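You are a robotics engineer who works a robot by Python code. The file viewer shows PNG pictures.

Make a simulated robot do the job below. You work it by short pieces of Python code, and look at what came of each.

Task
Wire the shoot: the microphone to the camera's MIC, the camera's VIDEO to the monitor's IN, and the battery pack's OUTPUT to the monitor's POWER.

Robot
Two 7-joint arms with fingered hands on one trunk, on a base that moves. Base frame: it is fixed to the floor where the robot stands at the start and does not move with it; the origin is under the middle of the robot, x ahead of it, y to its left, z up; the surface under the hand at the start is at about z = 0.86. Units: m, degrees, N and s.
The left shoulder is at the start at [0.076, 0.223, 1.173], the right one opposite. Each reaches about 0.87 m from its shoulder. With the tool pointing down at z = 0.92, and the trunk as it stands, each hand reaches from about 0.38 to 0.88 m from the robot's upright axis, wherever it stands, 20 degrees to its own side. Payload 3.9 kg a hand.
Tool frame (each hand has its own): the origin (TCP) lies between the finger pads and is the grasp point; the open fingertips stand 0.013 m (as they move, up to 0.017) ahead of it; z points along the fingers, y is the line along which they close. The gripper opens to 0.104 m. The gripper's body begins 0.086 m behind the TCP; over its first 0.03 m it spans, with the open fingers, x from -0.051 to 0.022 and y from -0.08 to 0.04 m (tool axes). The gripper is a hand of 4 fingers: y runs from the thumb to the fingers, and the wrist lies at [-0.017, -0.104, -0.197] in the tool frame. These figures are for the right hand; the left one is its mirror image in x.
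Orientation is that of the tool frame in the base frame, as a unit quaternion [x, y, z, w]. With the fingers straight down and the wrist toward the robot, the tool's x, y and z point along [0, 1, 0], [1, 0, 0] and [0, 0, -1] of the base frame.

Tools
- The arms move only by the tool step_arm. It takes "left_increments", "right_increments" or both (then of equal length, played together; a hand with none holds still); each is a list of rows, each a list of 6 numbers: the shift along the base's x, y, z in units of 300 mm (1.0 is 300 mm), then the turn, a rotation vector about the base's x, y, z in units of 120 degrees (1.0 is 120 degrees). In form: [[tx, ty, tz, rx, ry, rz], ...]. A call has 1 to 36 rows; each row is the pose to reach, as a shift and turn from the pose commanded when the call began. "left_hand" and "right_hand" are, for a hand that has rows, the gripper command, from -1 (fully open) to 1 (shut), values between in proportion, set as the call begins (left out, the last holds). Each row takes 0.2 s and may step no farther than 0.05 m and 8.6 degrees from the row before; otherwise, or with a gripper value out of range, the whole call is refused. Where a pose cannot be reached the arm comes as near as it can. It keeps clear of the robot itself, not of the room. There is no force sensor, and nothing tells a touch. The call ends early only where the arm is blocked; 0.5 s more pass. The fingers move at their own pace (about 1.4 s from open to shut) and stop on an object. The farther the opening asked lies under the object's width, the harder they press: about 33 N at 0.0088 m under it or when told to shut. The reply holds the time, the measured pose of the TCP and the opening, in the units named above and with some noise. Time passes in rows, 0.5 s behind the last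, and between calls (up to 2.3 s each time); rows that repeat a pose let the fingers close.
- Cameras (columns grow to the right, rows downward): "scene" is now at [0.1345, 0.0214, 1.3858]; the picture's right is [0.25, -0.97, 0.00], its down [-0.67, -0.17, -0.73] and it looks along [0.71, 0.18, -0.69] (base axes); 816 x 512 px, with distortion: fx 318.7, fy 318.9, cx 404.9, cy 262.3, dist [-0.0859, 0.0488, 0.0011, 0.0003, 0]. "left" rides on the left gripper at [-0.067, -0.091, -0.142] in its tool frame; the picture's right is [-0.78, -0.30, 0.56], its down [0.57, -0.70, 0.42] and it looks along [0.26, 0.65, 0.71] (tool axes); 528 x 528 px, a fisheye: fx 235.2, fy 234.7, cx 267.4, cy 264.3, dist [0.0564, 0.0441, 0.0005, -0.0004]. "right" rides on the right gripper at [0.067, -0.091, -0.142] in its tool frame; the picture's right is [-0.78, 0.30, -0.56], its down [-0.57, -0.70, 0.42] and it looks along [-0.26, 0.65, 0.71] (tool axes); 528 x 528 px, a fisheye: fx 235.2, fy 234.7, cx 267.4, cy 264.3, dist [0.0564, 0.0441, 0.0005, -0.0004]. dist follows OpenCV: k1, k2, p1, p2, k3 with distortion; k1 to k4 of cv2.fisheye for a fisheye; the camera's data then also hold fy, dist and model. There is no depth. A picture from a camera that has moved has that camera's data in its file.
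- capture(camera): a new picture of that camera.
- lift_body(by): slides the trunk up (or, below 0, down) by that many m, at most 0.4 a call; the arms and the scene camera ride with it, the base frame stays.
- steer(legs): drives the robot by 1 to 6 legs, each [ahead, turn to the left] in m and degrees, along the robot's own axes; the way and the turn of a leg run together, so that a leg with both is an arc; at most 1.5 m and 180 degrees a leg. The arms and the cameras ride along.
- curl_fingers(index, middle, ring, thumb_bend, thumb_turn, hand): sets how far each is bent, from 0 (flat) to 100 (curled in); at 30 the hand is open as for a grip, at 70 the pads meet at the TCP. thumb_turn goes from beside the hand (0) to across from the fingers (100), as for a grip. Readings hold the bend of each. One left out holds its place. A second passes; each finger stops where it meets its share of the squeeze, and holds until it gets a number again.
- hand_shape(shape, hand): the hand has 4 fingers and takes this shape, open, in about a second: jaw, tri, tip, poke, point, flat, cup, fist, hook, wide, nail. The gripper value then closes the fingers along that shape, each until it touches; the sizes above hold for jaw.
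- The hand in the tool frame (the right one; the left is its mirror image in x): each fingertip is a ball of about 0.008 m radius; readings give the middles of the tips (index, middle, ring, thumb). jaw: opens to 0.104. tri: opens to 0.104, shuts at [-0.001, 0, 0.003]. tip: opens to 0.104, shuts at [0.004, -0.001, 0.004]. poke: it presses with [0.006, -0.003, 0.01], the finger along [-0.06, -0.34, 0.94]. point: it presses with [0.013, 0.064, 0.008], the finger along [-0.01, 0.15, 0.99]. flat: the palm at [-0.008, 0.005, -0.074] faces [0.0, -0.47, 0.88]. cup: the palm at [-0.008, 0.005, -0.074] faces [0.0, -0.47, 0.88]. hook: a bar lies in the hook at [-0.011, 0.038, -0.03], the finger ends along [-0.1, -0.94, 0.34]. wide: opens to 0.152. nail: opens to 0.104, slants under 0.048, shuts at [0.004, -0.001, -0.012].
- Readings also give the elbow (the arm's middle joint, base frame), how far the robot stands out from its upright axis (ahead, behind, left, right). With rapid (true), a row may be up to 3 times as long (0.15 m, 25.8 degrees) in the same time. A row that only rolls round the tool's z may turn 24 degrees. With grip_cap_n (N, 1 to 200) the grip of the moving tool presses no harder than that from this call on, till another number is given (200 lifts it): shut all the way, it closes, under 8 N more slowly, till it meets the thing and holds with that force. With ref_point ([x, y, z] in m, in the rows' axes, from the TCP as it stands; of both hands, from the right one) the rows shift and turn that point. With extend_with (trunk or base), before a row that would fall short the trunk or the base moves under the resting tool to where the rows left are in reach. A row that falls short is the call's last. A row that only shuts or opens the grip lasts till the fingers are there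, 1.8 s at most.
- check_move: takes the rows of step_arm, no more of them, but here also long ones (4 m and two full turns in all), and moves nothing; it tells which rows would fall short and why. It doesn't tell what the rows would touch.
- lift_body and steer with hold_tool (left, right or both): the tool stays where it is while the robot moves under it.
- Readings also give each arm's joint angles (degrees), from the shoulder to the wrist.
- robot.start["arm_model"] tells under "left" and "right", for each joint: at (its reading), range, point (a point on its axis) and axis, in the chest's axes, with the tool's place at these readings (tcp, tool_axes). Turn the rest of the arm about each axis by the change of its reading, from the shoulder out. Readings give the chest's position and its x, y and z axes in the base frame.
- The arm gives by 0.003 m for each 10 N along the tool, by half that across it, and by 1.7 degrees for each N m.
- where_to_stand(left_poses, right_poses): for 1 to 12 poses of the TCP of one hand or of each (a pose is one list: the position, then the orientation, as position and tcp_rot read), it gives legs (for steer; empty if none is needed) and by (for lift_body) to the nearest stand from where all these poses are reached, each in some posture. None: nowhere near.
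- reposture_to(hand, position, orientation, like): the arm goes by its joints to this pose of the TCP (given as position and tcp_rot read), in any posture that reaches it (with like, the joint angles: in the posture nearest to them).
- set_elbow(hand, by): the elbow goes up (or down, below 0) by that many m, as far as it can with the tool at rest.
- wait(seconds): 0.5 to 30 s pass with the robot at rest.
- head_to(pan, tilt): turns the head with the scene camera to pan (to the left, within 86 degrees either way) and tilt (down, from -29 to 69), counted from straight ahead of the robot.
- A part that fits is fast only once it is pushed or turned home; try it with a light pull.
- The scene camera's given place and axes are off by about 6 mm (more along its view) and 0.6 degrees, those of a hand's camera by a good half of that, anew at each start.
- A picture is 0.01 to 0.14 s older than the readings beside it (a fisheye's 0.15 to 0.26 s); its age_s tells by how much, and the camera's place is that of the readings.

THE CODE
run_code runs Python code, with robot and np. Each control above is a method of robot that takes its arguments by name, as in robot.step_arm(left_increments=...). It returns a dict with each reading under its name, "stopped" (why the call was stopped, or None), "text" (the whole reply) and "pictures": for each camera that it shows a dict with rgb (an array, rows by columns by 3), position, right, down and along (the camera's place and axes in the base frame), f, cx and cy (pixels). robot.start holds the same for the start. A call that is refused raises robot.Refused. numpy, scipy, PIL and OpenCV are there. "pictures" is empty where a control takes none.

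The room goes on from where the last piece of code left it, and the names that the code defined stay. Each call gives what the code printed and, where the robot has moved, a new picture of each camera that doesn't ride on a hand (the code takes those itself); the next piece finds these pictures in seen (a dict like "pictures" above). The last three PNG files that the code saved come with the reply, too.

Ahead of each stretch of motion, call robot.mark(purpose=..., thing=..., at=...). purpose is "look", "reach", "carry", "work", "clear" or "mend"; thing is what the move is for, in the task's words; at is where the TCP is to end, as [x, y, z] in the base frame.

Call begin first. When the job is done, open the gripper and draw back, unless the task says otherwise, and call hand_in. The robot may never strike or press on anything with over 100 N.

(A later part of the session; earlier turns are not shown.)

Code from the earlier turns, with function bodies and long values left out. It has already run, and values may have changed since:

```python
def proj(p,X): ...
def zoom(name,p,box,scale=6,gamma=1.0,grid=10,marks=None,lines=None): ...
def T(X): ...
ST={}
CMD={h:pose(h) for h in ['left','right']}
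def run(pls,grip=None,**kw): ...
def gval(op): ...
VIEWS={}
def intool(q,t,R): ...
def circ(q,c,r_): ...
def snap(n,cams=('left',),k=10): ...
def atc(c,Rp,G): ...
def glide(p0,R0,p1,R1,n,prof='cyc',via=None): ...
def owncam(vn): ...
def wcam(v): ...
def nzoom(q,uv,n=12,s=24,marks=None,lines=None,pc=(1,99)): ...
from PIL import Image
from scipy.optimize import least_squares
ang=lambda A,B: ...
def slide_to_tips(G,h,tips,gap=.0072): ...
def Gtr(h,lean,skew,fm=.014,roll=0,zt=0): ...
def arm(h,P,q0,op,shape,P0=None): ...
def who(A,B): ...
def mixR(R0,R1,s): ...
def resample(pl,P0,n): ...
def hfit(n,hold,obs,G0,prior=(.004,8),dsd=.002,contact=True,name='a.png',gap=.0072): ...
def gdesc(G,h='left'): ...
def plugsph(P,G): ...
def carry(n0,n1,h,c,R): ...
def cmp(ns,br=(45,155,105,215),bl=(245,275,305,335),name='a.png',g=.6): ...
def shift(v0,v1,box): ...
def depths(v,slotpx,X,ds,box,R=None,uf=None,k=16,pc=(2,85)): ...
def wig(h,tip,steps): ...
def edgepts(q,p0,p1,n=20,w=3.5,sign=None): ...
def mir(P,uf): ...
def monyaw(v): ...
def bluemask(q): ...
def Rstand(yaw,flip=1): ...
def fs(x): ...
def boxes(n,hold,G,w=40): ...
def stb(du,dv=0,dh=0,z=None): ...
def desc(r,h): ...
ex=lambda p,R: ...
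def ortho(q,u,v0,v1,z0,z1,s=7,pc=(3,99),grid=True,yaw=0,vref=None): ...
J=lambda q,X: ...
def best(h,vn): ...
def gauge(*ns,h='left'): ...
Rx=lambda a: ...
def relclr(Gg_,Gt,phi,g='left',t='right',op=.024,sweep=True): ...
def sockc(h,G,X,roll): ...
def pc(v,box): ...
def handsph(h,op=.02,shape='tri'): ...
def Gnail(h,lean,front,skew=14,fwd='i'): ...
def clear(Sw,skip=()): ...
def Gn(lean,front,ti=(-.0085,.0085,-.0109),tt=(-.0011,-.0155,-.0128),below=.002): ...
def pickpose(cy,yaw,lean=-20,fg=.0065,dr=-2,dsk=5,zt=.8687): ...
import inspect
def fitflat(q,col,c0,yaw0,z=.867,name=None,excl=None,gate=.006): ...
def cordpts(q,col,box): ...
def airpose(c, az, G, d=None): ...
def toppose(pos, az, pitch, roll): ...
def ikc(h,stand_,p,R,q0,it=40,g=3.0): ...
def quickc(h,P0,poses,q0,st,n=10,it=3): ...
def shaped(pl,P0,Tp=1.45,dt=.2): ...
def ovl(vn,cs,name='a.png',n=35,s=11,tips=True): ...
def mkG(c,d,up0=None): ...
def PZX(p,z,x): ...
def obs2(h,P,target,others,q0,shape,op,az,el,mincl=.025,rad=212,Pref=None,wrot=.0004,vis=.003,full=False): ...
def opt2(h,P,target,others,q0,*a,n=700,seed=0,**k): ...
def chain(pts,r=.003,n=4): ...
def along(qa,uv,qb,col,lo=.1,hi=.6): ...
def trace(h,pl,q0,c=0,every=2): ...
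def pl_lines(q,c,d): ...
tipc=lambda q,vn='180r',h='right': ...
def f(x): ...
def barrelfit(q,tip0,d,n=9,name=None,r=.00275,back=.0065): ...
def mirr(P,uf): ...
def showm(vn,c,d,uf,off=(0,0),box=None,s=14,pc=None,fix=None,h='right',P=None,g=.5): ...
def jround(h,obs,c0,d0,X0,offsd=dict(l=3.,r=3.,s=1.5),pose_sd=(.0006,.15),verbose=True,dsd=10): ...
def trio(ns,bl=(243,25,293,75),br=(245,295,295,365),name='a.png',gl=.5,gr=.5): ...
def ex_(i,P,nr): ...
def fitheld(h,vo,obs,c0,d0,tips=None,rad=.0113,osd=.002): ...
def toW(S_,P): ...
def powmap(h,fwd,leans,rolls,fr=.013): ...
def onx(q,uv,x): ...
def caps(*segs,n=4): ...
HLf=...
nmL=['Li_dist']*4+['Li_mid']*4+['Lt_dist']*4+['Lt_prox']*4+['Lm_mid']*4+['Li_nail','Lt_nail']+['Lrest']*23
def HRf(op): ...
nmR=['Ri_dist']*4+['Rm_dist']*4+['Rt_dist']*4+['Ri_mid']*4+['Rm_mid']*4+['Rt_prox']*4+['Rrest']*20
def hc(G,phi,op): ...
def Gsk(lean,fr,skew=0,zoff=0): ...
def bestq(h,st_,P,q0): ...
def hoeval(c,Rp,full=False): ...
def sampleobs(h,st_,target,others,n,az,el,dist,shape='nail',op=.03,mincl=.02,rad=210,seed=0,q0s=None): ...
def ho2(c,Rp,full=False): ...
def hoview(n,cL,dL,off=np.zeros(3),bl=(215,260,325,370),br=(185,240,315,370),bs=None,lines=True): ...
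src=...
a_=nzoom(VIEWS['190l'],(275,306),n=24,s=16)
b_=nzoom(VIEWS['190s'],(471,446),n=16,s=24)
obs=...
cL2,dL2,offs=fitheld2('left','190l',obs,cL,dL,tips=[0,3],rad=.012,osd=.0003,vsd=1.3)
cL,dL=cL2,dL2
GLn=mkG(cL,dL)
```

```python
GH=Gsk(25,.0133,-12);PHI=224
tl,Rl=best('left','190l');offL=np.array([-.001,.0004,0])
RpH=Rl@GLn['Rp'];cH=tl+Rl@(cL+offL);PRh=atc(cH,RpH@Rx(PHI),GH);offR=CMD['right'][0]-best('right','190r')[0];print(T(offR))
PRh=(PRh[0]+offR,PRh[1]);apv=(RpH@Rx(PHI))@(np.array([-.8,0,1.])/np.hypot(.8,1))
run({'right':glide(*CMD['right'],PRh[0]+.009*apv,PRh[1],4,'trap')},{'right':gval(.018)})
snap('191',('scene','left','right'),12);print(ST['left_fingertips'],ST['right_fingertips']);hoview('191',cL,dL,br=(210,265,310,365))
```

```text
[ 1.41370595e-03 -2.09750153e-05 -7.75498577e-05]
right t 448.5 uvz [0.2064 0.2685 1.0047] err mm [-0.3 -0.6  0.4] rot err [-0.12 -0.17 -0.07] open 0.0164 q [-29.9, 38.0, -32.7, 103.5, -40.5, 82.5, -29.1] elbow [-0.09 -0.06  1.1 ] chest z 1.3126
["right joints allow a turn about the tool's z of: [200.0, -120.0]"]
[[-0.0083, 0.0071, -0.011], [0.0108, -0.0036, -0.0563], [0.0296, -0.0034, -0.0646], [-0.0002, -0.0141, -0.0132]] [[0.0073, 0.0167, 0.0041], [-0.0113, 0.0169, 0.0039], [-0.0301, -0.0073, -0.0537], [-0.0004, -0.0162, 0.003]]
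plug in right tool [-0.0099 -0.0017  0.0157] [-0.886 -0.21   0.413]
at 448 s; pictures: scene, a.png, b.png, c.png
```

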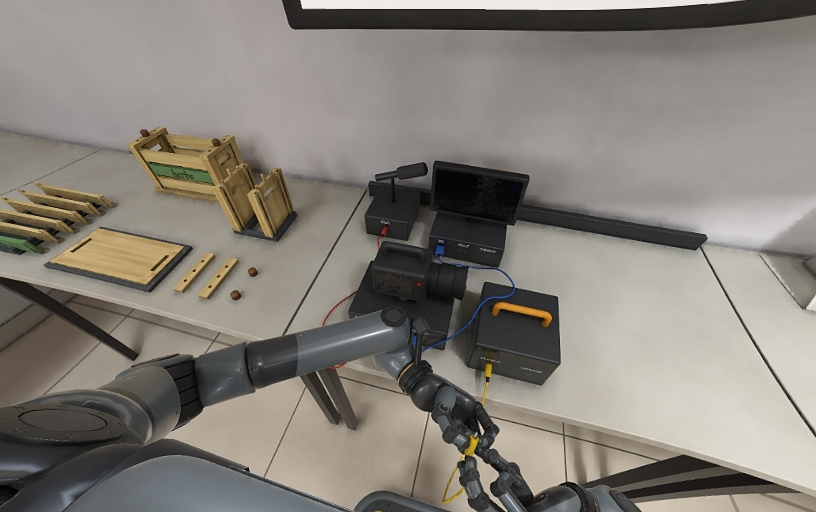

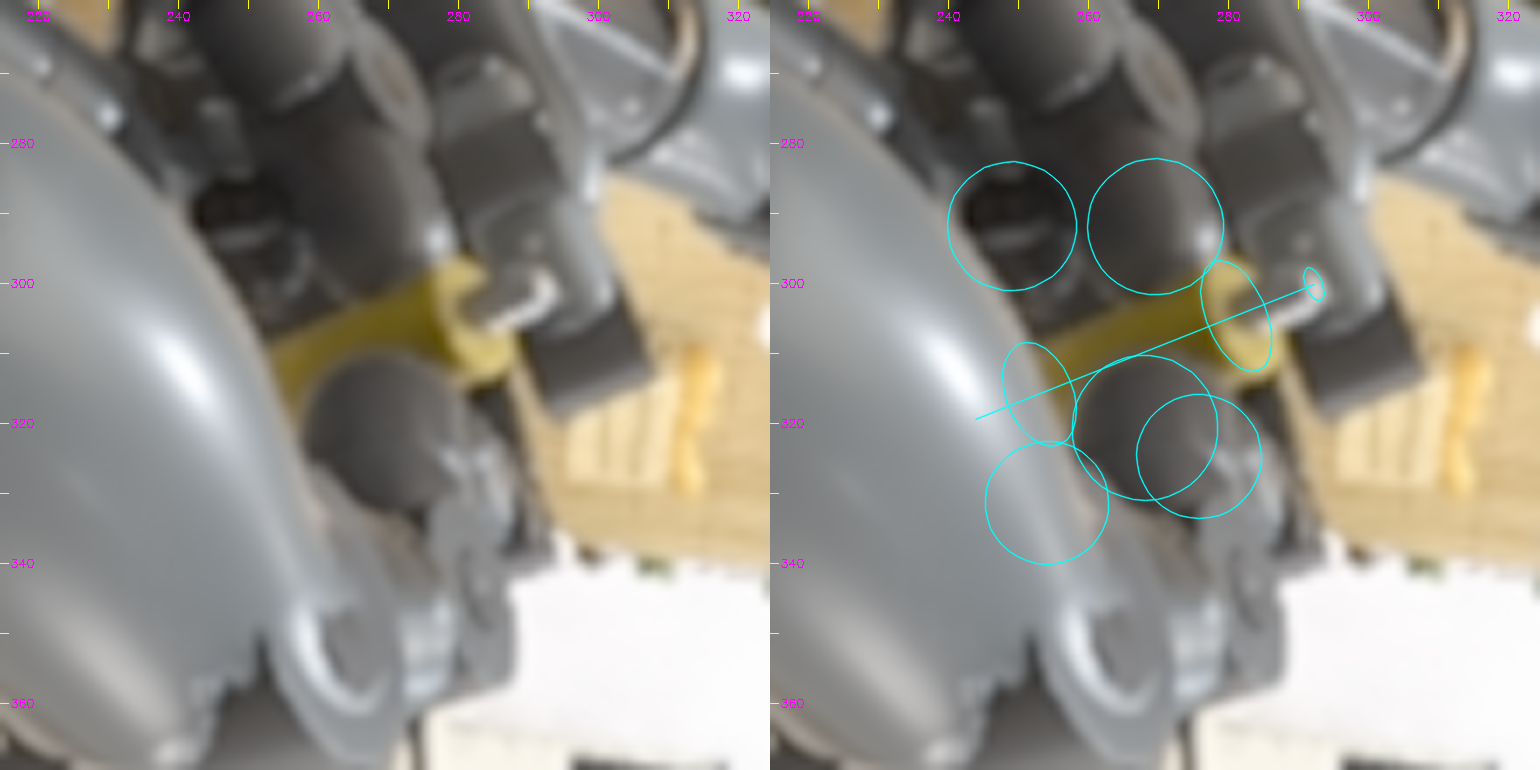

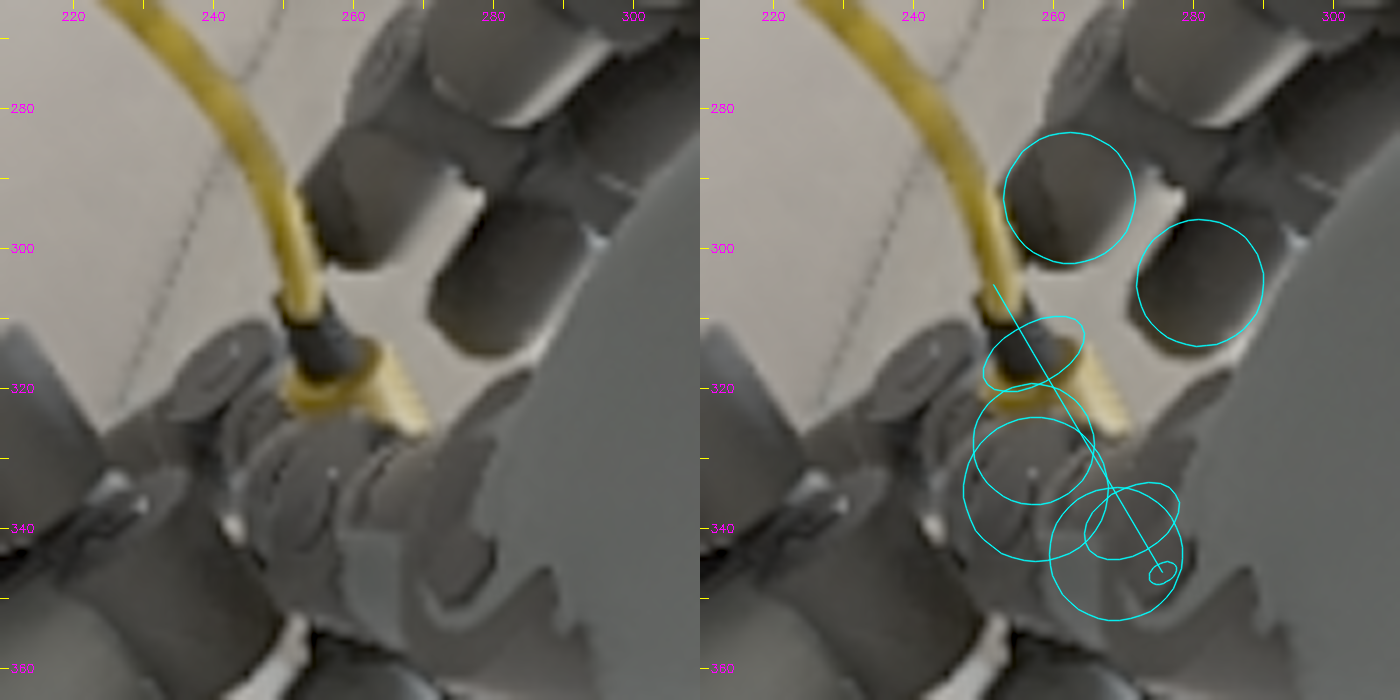

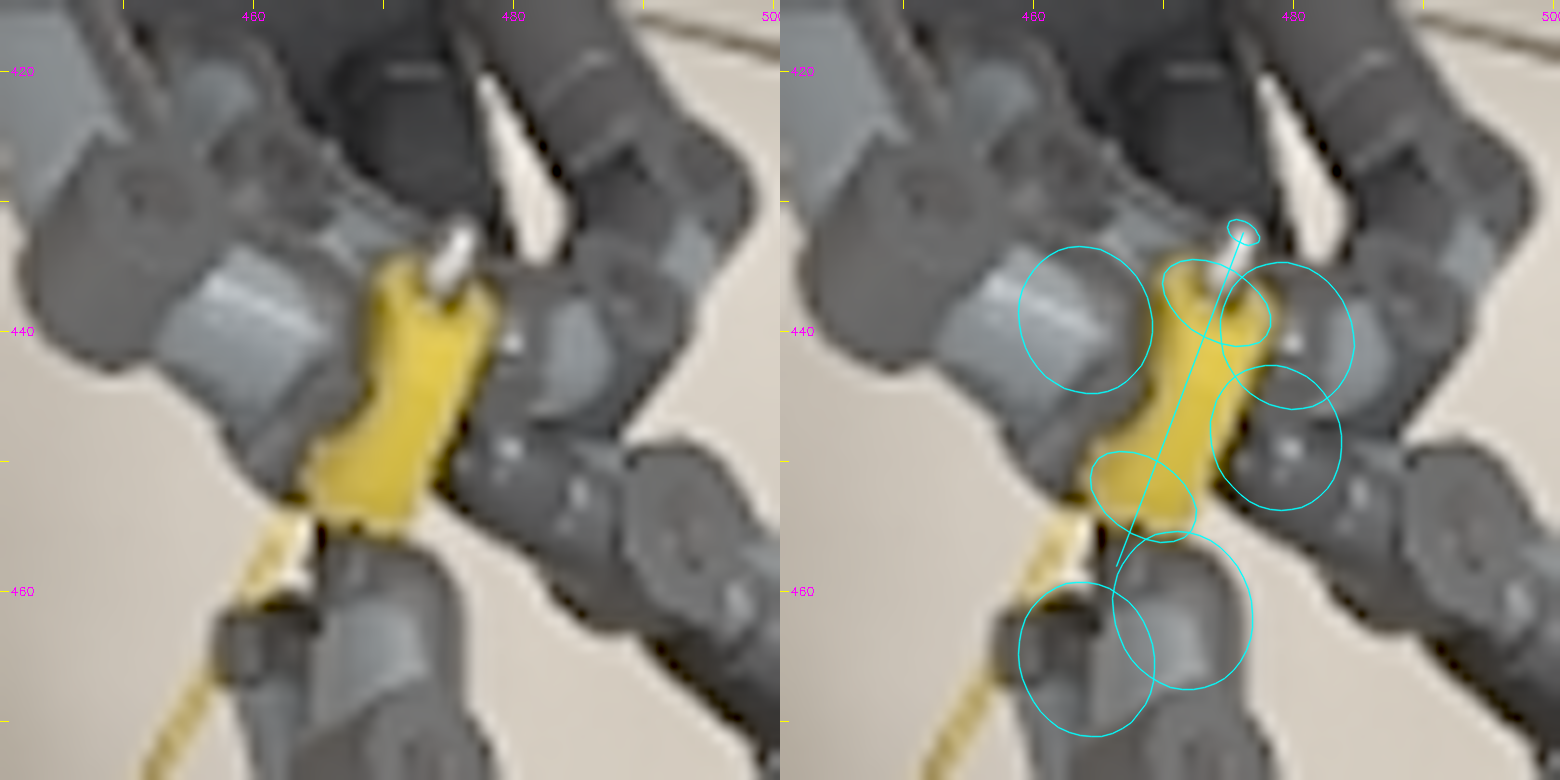

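```python
tl,Rl=best('left','191l');tr,Rr_=best('right','191r');c0=Rr_.T@(tl+Rl@cL-tr);d0=Rr_.T@Rl@dL
qo=owncam('191r');qs=intool(wcam('191s'),tr,Rr_);ql=intool(wcam('191l'),tr,Rr_)
def f(o):
    o=o*1e-3;rear=c0-.0135*d0
    return np.r_[(proj(qo,rear+o)[0]-[256.5,317.7])/.5,(proj(qo,c0-.0235*d0+o)[0]-[252.7,308])/1.2,(proj(qs,rear+o)[0]-proj(qs,rear)[0]-[.4,-.9])/.6,(proj(ql,rear+o)[0]-proj(ql,rear)[0]-[-.5,-.5])/1.,o/.002]
o=least_squares(f,np.zeros(3)).x;print(o.round(1),f(o).round(1));e=c0+o*1e-3-GH['c'];print('to go (plug frame)',(e@GH['Rp']*1e3).round(1),'tool',(e*1e3).round(1))
cP=c0+o*1e-3
for f_ in ST['right_fingertips']: print(((np.array(f_)+e-cP-.0135*d0)@mkG(cP,d0)['Rp']*1e3).round(1))
```

```text
[-0.7 -1.5  0.8] [ 0.4 -0.8 -1.4 -0.4 -0.  -0.7  0.7 -1.1 -0.4 -0.7  0.4]
to go (plug frame) [ 5.1 -0.5 -7.7] tool [-1.2 -1.6  9.1]
[-33.6  13.9  -5.4]
[-17.2  18.4   2.3]
[-19.2  -0.8  64.6]
[-20.3 -16.3   1.9]
at 448 s; pictures: none, as the robot has not moved
```

```python
p,R=CMD['right'];run({'right':glide(p,R,p+R@(e+[0,.0003,0]),R,3,'trap')})
snap('192',('scene','left','right'),12);print(ST['left_fingertips'],ST['right_fingertips']);hoview('192',cL,dL,off=-Rr_@o*1e-3,br=(210,265,310,365))
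```

```text
right t 449.6 uvz [0.211  0.274  1.0056] err mm [-1.9 -1.5 -1.2] rot err [-0.08  0.05 -0.03] open 0.0188 q [-29.0, 37.4, -33.0, 103.6, -40.6, 81.6, -28.2] elbow [-0.09 -0.06  1.1 ] chest z 1.3126
["right joints allow a turn about the tool's z of: [200.0, -130.0]"]
[[-0.0083, 0.0071, -0.011], [0.0101, -0.0028, -0.0584], [0.0296, -0.0034, -0.0646], [-0.0002, -0.0141, -0.0132]] [[0.0073, 0.0167, 0.0041], [-0.0113, 0.0169, 0.0039], [-0.0301, -0.0073, -0.0537], [0.0003, -0.016, 0.0023]]
plug in right tool [-0.0101 -0.0026  0.0097] [-0.888 -0.205  0.412]
at 450 s; pictures: scene, a.png, b.png, c.png
```

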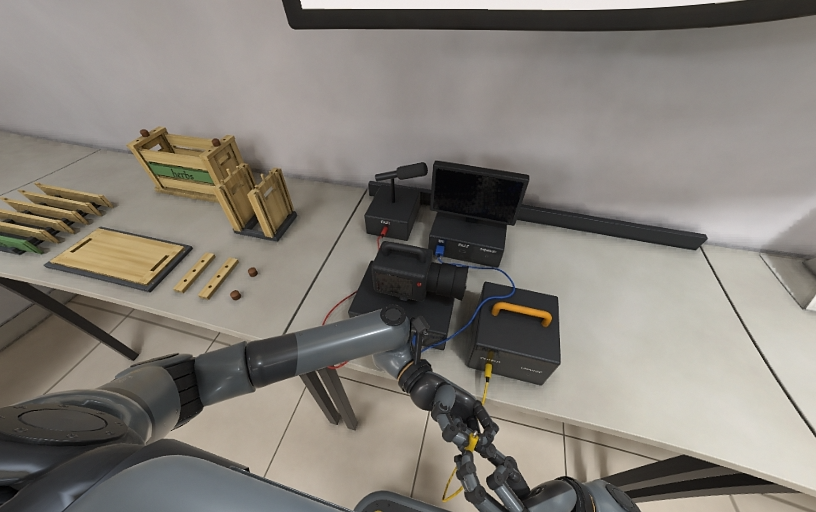

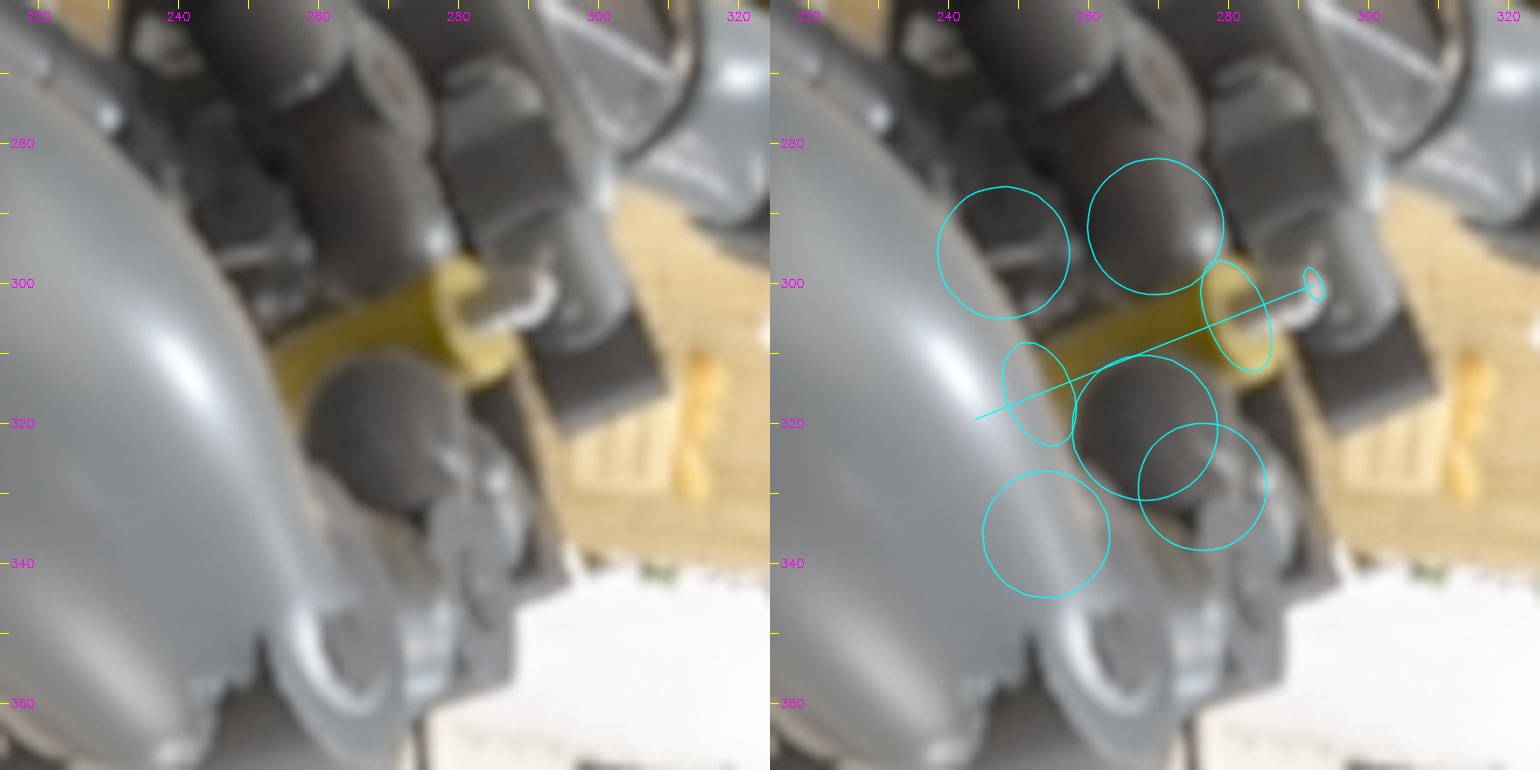

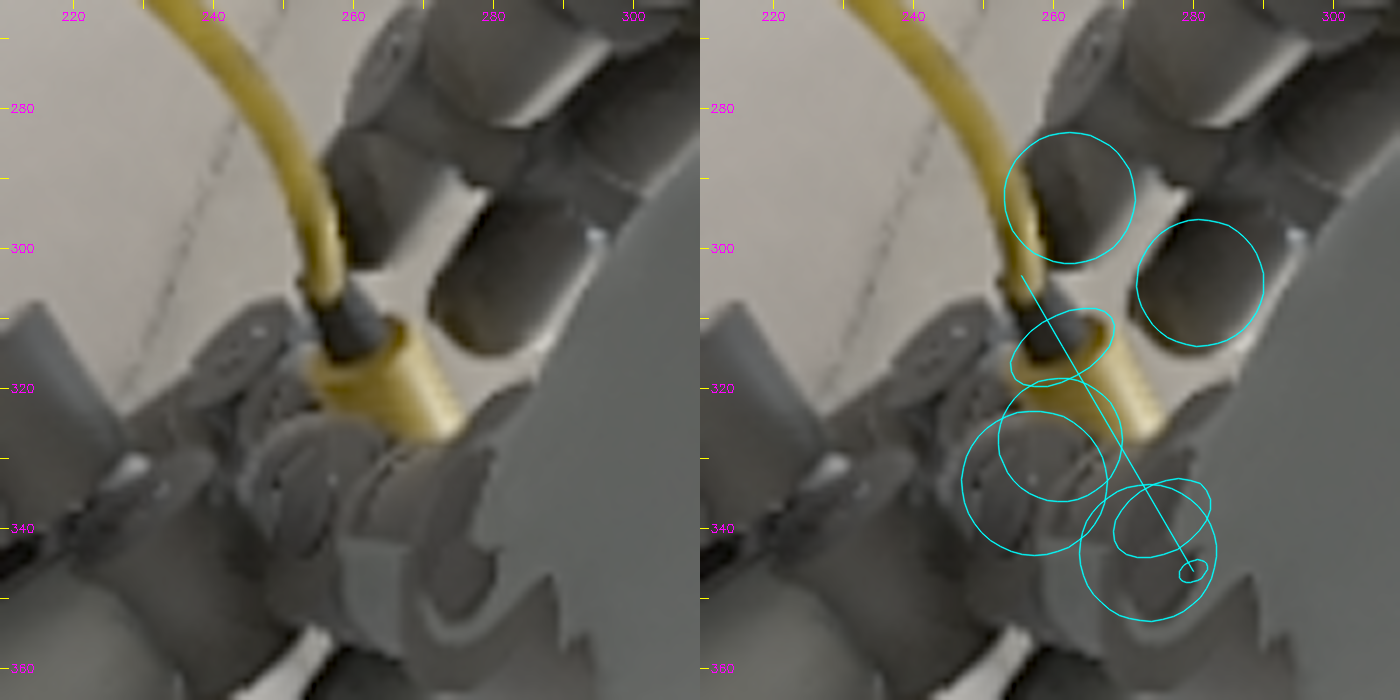

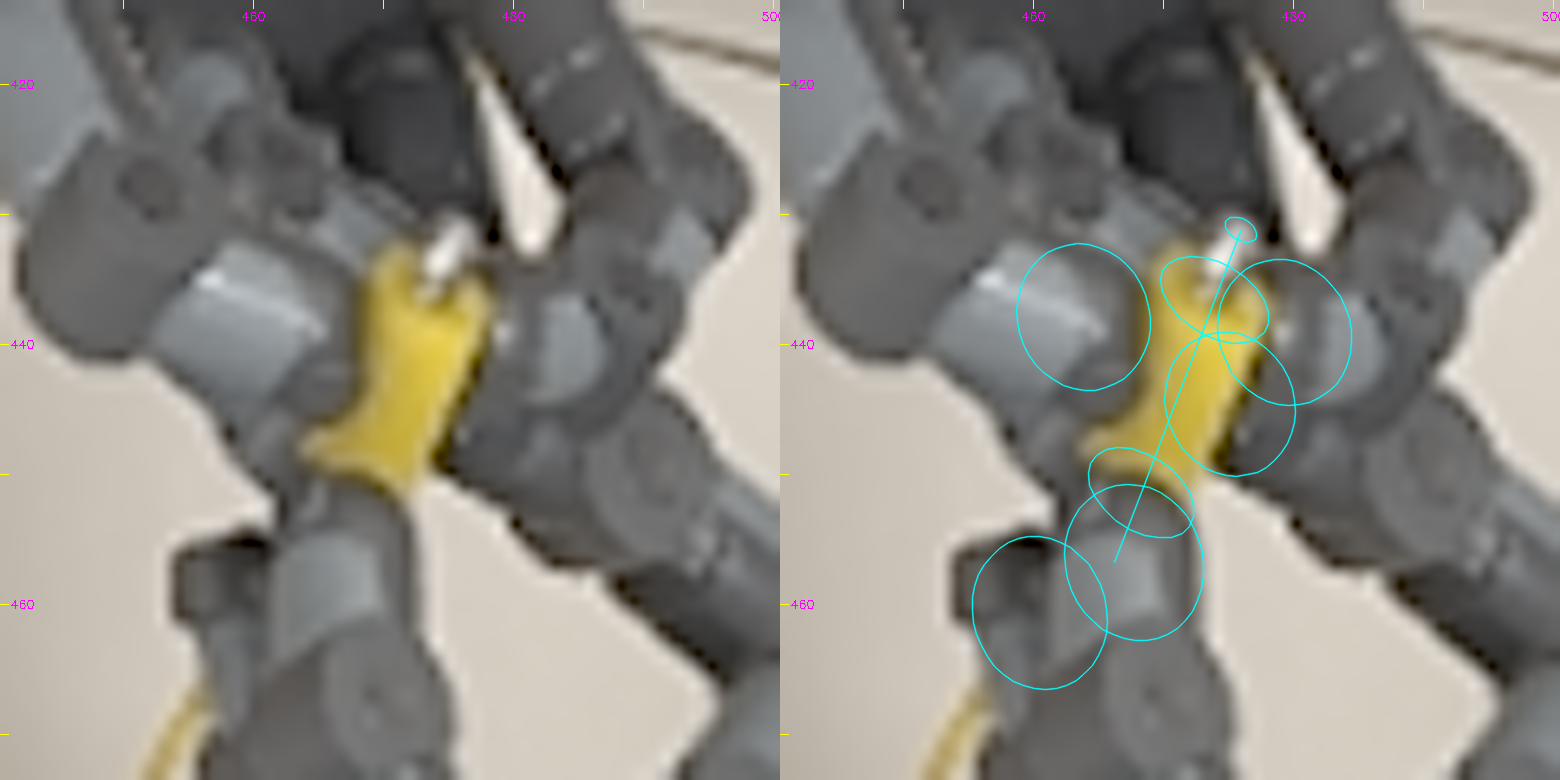

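```python
p,R=CMD['right'];P2=(p+R@np.array([-.0002,-.0003,.0027]),R)
run({'right':[P2]*1})
snap('193',('scene','left','right'),10);print(ST['left_fingertips'],ST['right_fingertips']);hoview('193',cL,dL,off=-Rr_@o*1e-3,br=(210,265,310,365))
```

```text
right t 450.1 uvz [0.212  0.2759 1.0071] err mm [-2.5 -1.5 -0.4] rot err [-0.11  0.11  0.02] open 0.0155 q [-28.9, 37.3, -33.2, 103.7, -40.7, 81.3, -28.1] elbow [-0.09 -0.06  1.09] chest z 1.3126
["right joints allow a turn about the tool's z of: [200.0, -130.0]"]
[[-0.0083, 0.0071, -0.011], [0.0101, -0.0028, -0.0584], [0.0296, -0.0034, -0.0646], [-0.0002, -0.0141, -0.0132]] [[0.0073, 0.0167, 0.0041], [-0.0113, 0.0169, 0.0039], [-0.0301, -0.0073, -0.0537], [0.0, -0.0175, 0.0024]]
plug in right tool [-0.0098 -0.0034  0.0081] [-0.888 -0.204  0.413]
at 450 s; pictures: scene, a.png, b.png, c.png
```

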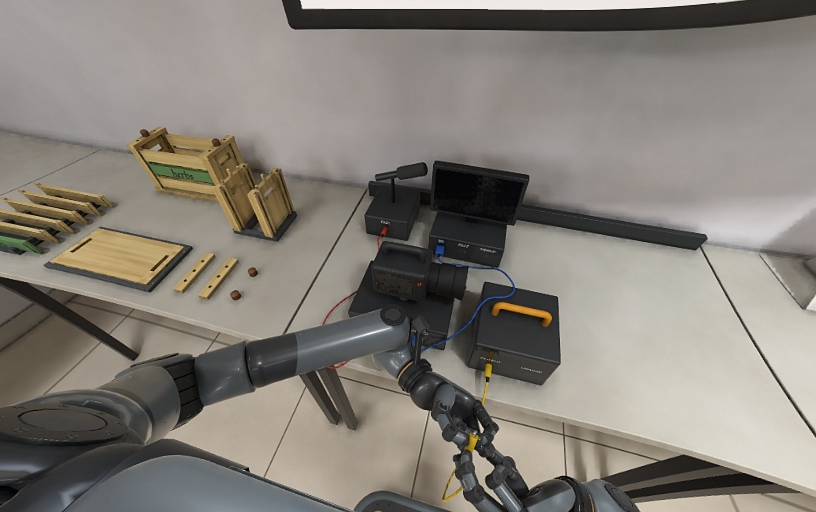

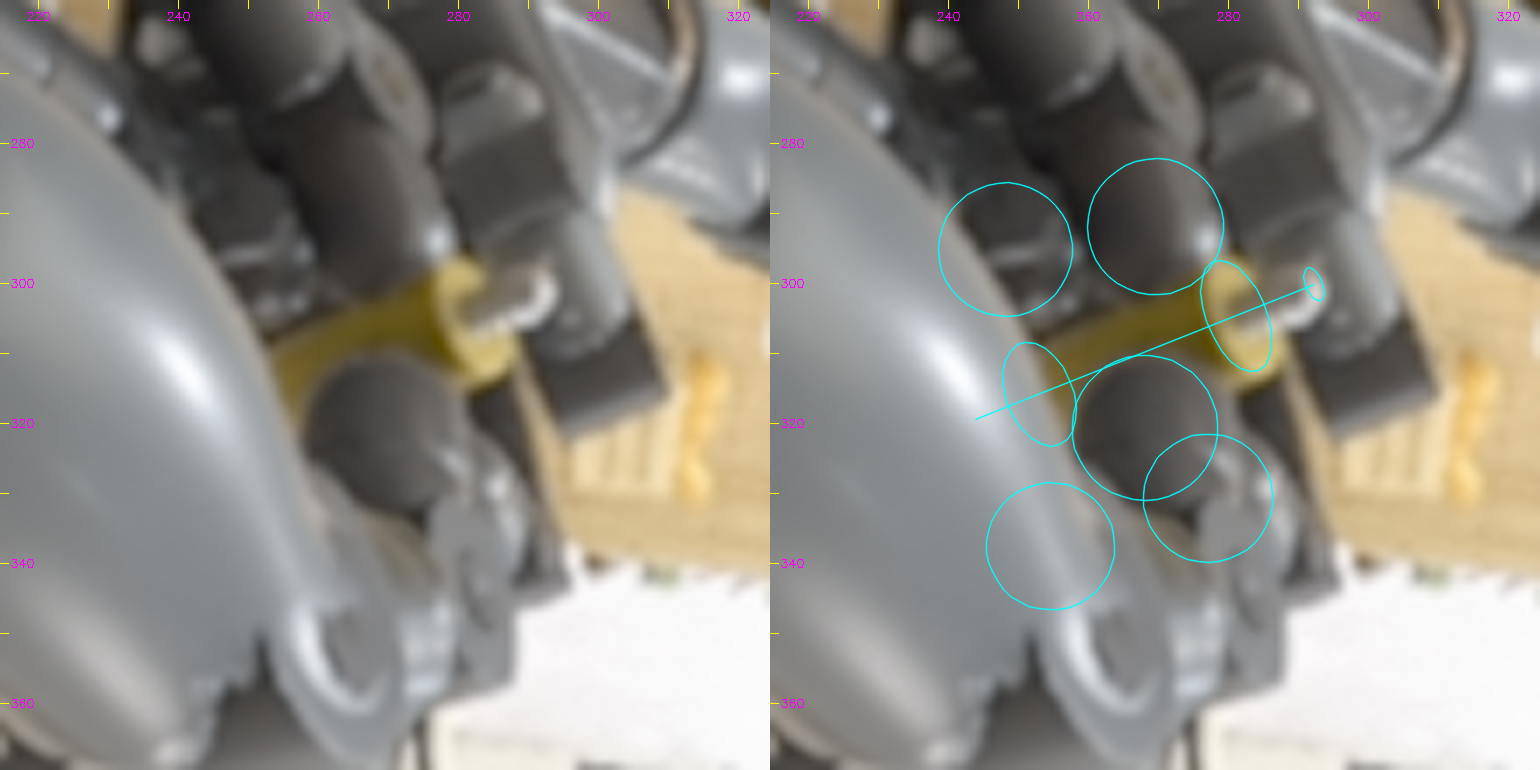

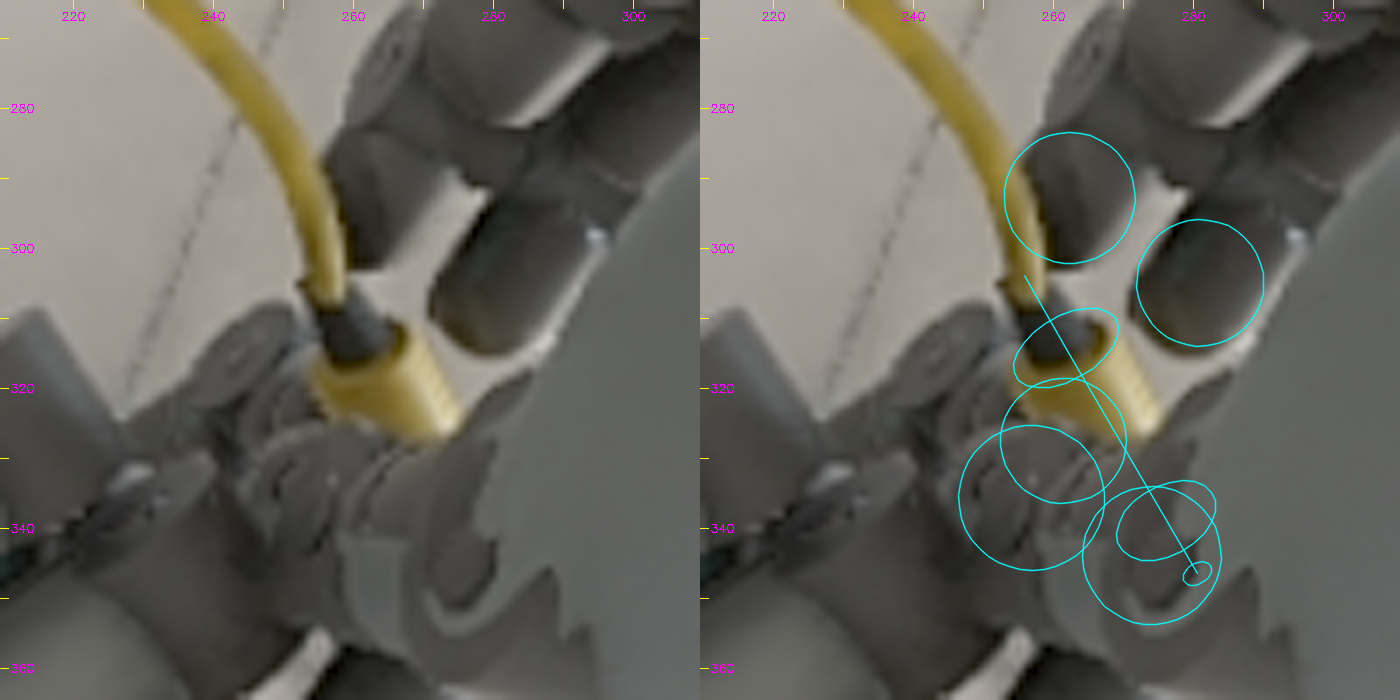

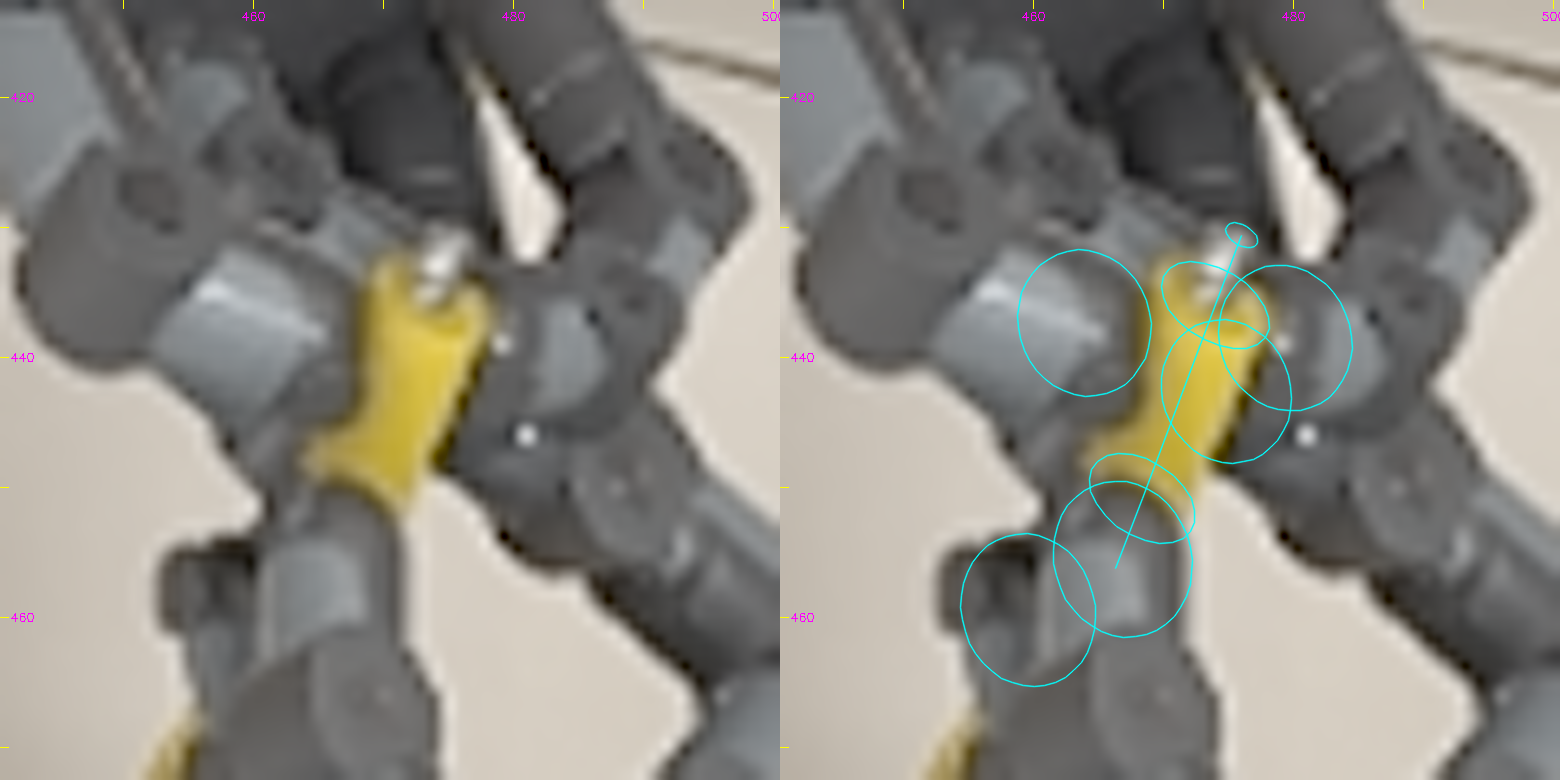

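```python
run({'right':[CMD['right']]*4},{'right':1},grip_cap_n=6)
snap('194',('scene','left','right'),10);print(ST['left_fingertips'],ST['right_fingertips'],ST['right_bend']);hoview('194',cL,dL,off=-Rr_@o*1e-3,br=(225,280,305,360))
```

```text
right t 452.0 uvz [0.2129 0.2776 1.007 ] err mm [-1.6  0.1 -0.5] rot err [-0.08 -0.21  0.13] open 0.0055 q [-28.5, 37.1, -33.3, 103.5, -40.7, 81.4, -28.1] elbow [-0.09 -0.05  1.09] chest z 1.3126
["right joints allow a turn about the tool's z of: [200.0, -130.0]"]
[[-0.0083, 0.0071, -0.011], [0.0113, -0.0032, -0.0573], [0.0296, -0.0034, -0.0646], [-0.0007, -0.0138, -0.0128]] [[0.0066, 0.0112, 0.0046], [-0.0116, 0.0134, 0.0045], [-0.0304, -0.0058, -0.0625], [-0.0002, -0.0112, 0.0028]] [67.0, 66.0, 100.0, 68.0, 100.0]
plug in right tool [-0.0094 -0.0015  0.006 ] [-0.887 -0.209  0.412]
at 452 s; pictures: scene, a.png, b.png, c.png
```

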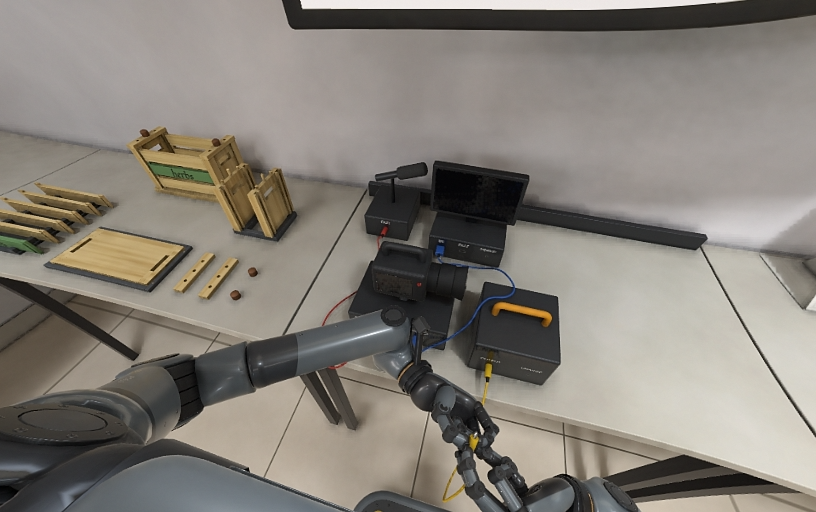

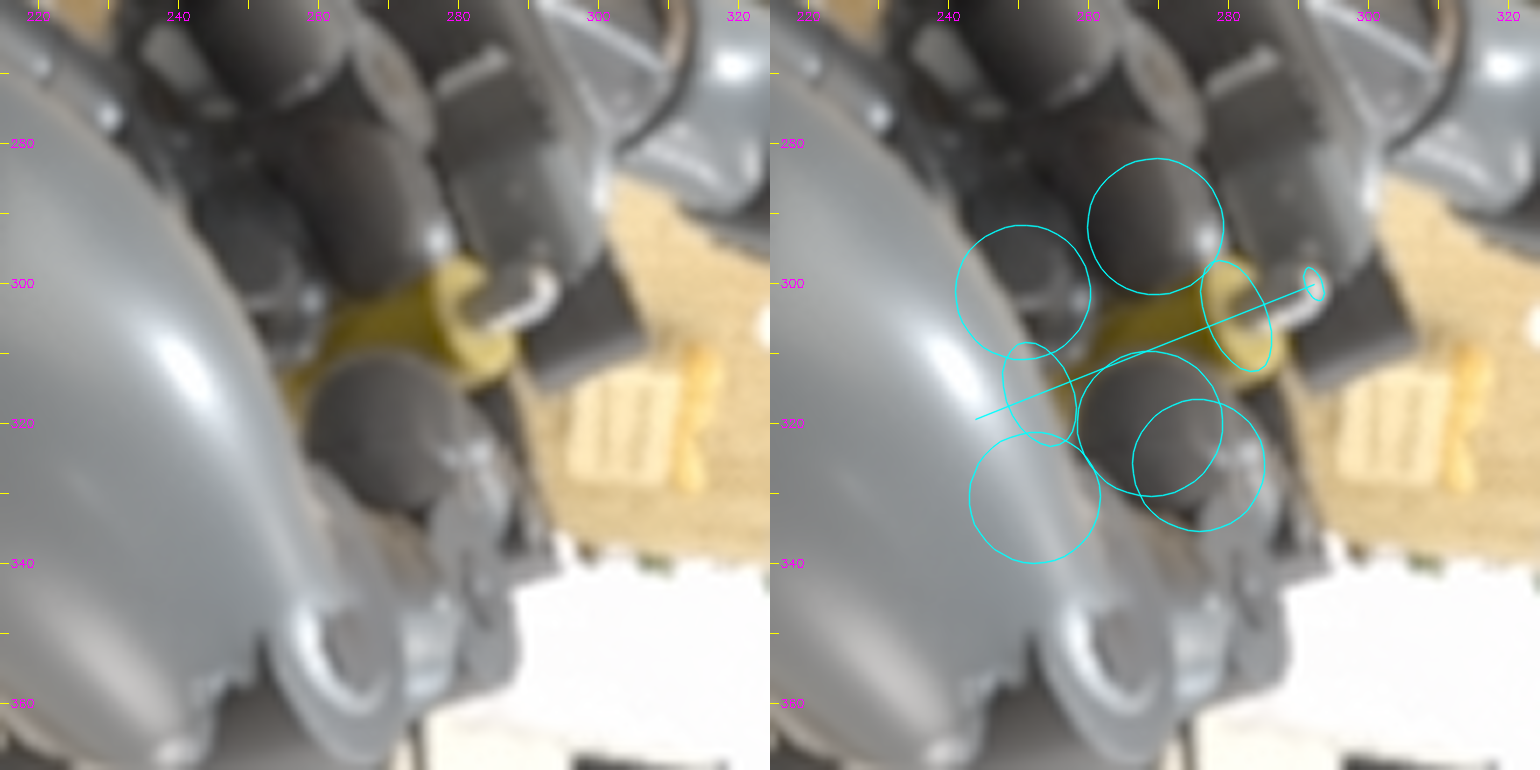

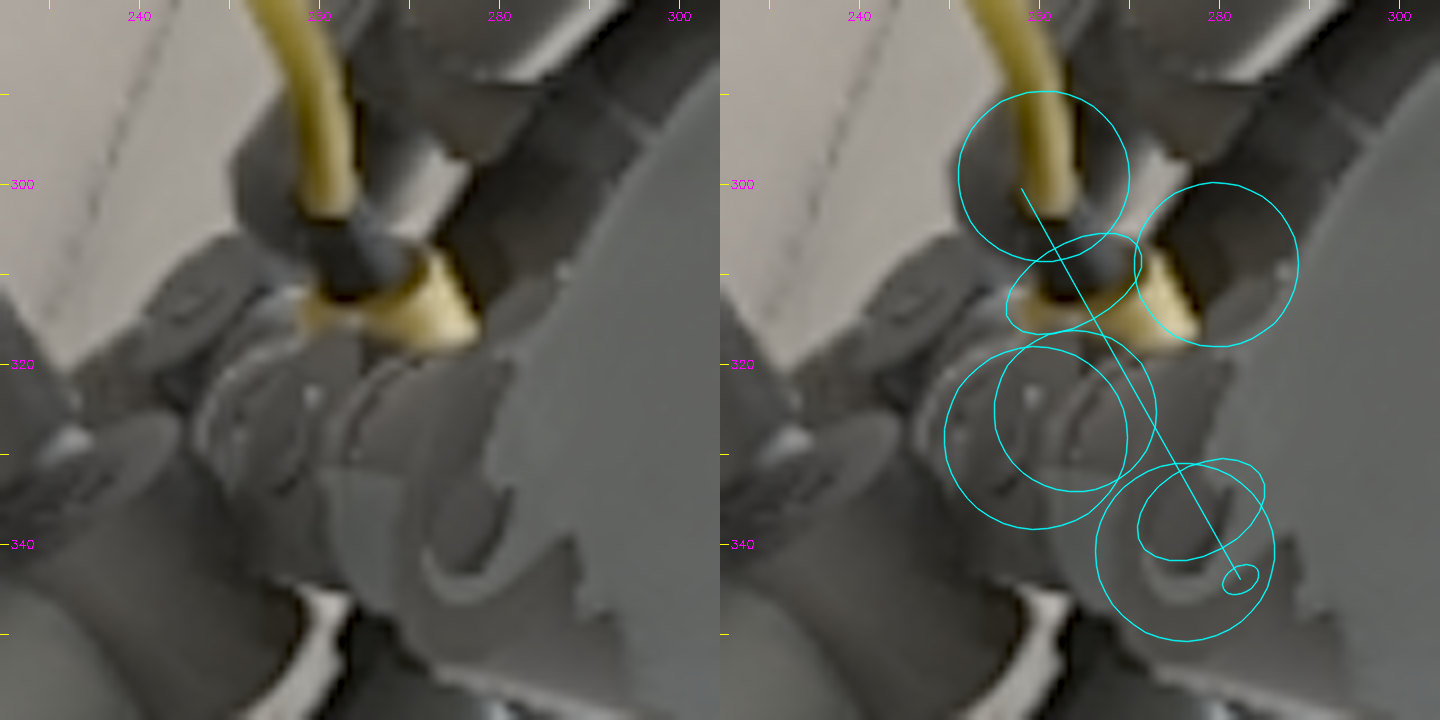

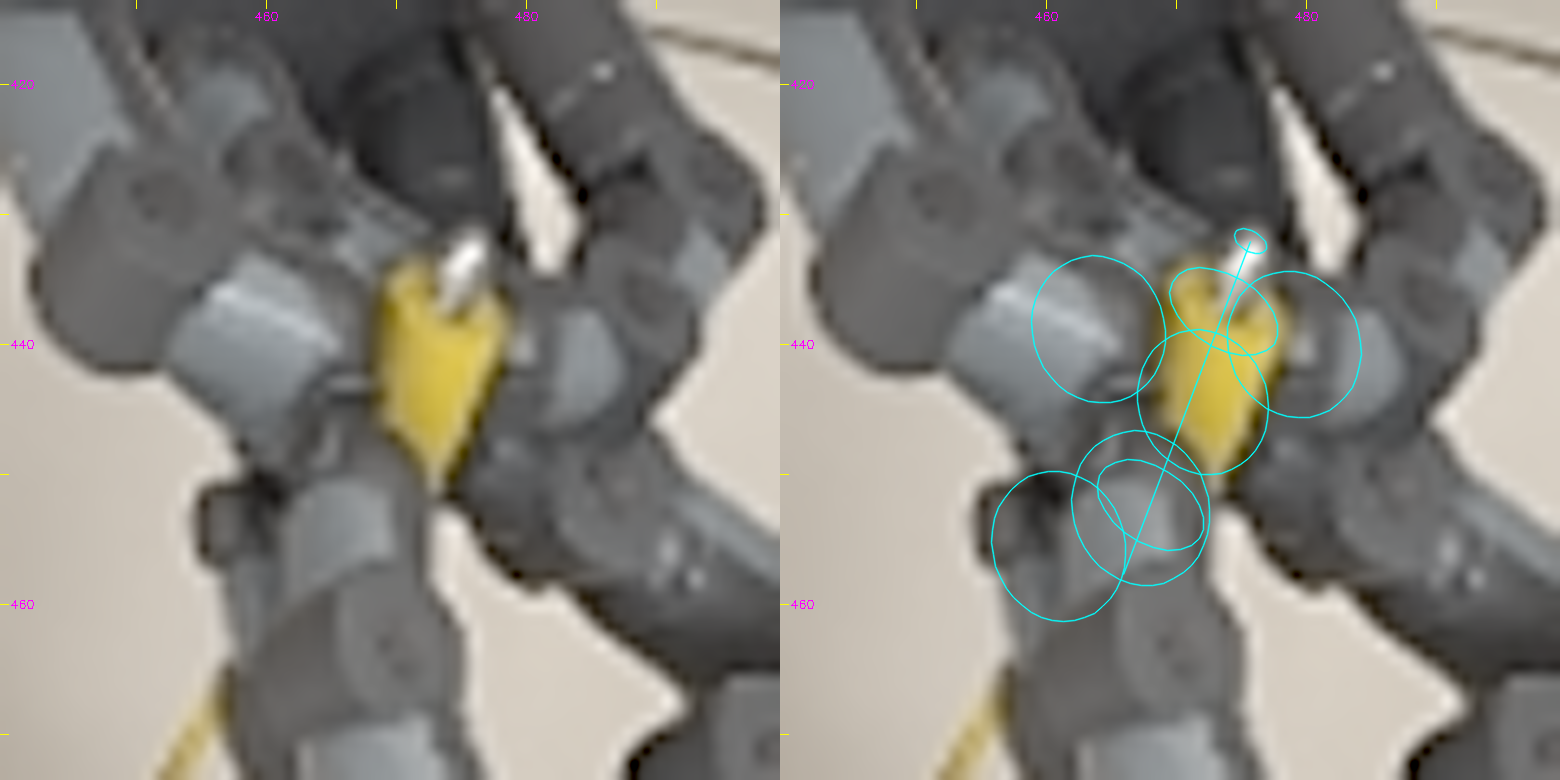

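```python
cN=np.array([-.0097,-.0013,.0056]);dN=np.array([-.887,-.209,.412]);GN_=mkG(cN,dN,up0=[-.42,0,-.9])
def tipsin(G,tips): return [((np.array(f_)-G['c']-.0135*G['Rp'][:,0])@G['Rp']*1e3).round(1).tolist() for k,f_ in enumerate(tips) if k!=2]
print(tipsin(GN_,ST['right_fingertips']))
GH2=Gsk(19,.0125,-12);print(tipsin(GH2,ST['right_fingertips']),GH2['c'].round(4))
p,R=CMD['right'];cw=p+R@GN_['c'];Rpw=R@GN_['Rp'];P2=atc(cw,Rpw,GH2);print(T(P2[0]-p).round(4),ang(P2[1],R))
tl,Rl=best('left','194l');tr,Rr2=best('right','194r');tr=tr-Rr_@o*1e-3
HLw=toW(HLf,(tl,Rl));dP=(P2[0]-p+tr,P2[1])
for op in(.0105,.014):
    for nm,P in[('now',(tr,Rr2)),('new',dP)]:
        d,i,j=who(HLw,toW(HRf(op),P));print(op,nm,d,nmL[i],nmR[j])
```

```text
[[-31.0, 9.0, -6.0], [-15.3, 14.6, 1.8], [-21.0, -11.7, -1.5]]
[[-31.5, 9.1, -3.4], [-15.2, 14.8, 2.7], [-21.1, -11.6, 0.6]] [-0.0094 -0.0015  0.0065]
[-0.0009 -0.0019  0.0006] 5.91909585918312
0.0105 now -1.0 Lt_nail Rm_dist
0.0105 new -1.7 Li_mid Rt_dist
0.014 now -1.5 Li_mid Rt_dist
0.014 new -2.2 Li_mid Rt_dist
at 452 s; pictures: none, as the robot has not moved
```

```python
GH2=Gsk(21,.013,-12,zoff=.0003);print(tipsin(GH2,ST['right_fingertips']))
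P2=atc(cw,Rpw,GH2)
run({'right':[CMD['right']]+glide(*CMD['right'],*P2,2,'trap')},{'right':gval(.0145)})
print(ST['right_fingertips'])
run({'right':[CMD['right']]*4},{'right':1},grip_cap_n=7)
snap('195',('scene','left','right'),10);print(ST['left_fingertips'],ST['right_fingertips'],ST['right_bend']);hoview('195',cL,dL,off=-Rr_@o*1e-3,br=(225,280,305,360))
```

```text
[[-31.8, 9.1, -3.3], [-15.7, 14.8, 3.3], [-21.5, -11.6, 0.8]]
right t 453.7 uvz [0.2116 0.2768 1.0085] err mm [-1.7  1.4  0.8] rot err [ 0.33  0.01 -0.23] open 0.014 q [-28.9, 39.2, -32.9, 105.7, -41.6, 79.3, -24.8] elbow [-0.09 -0.06  1.1 ] chest z 1.3126
["right joints allow a turn about the tool's z of: [200.0, -130.0]"]
[[0.0086, 0.0154, 0.0035], [-0.0112, 0.0149, 0.0034], [-0.03, -0.0075, -0.0541], [0.0, -0.0171, 0.0026]]
right t 455.2 uvz [0.2124 0.2765 1.0075] err mm [-0.9  1.1 -0.2] rot err [ 0.33  0.01 -0.23] open 0.004 q [-28.7, 39.2, -32.8, 105.5, -41.5, 79.4, -24.9] elbow [-0.09 -0.06  1.1 ] chest z 1.3126
["right joints allow a turn about the tool's z of: [200.0, -130.0]"]
[[-0.0083, 0.0071, -0.011], [0.0106, -0.0032, -0.0567], [0.0296, -0.0034, -0.0646], [0.0001, -0.0136, -0.0128]] [[0.0082, 0.0108, 0.0039], [-0.0104, 0.0116, 0.0044], [-0.0301, -0.0065, -0.0609], [0.0011, -0.0107, 0.0028]] [67.0, 67.0, 100.0, 69.0, 100.0]
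plug in right tool [-0.0097 -0.0017  0.0061] [-0.912 -0.204  0.355]
at 455 s; pictures: scene, a.png, b.png, c.png
```

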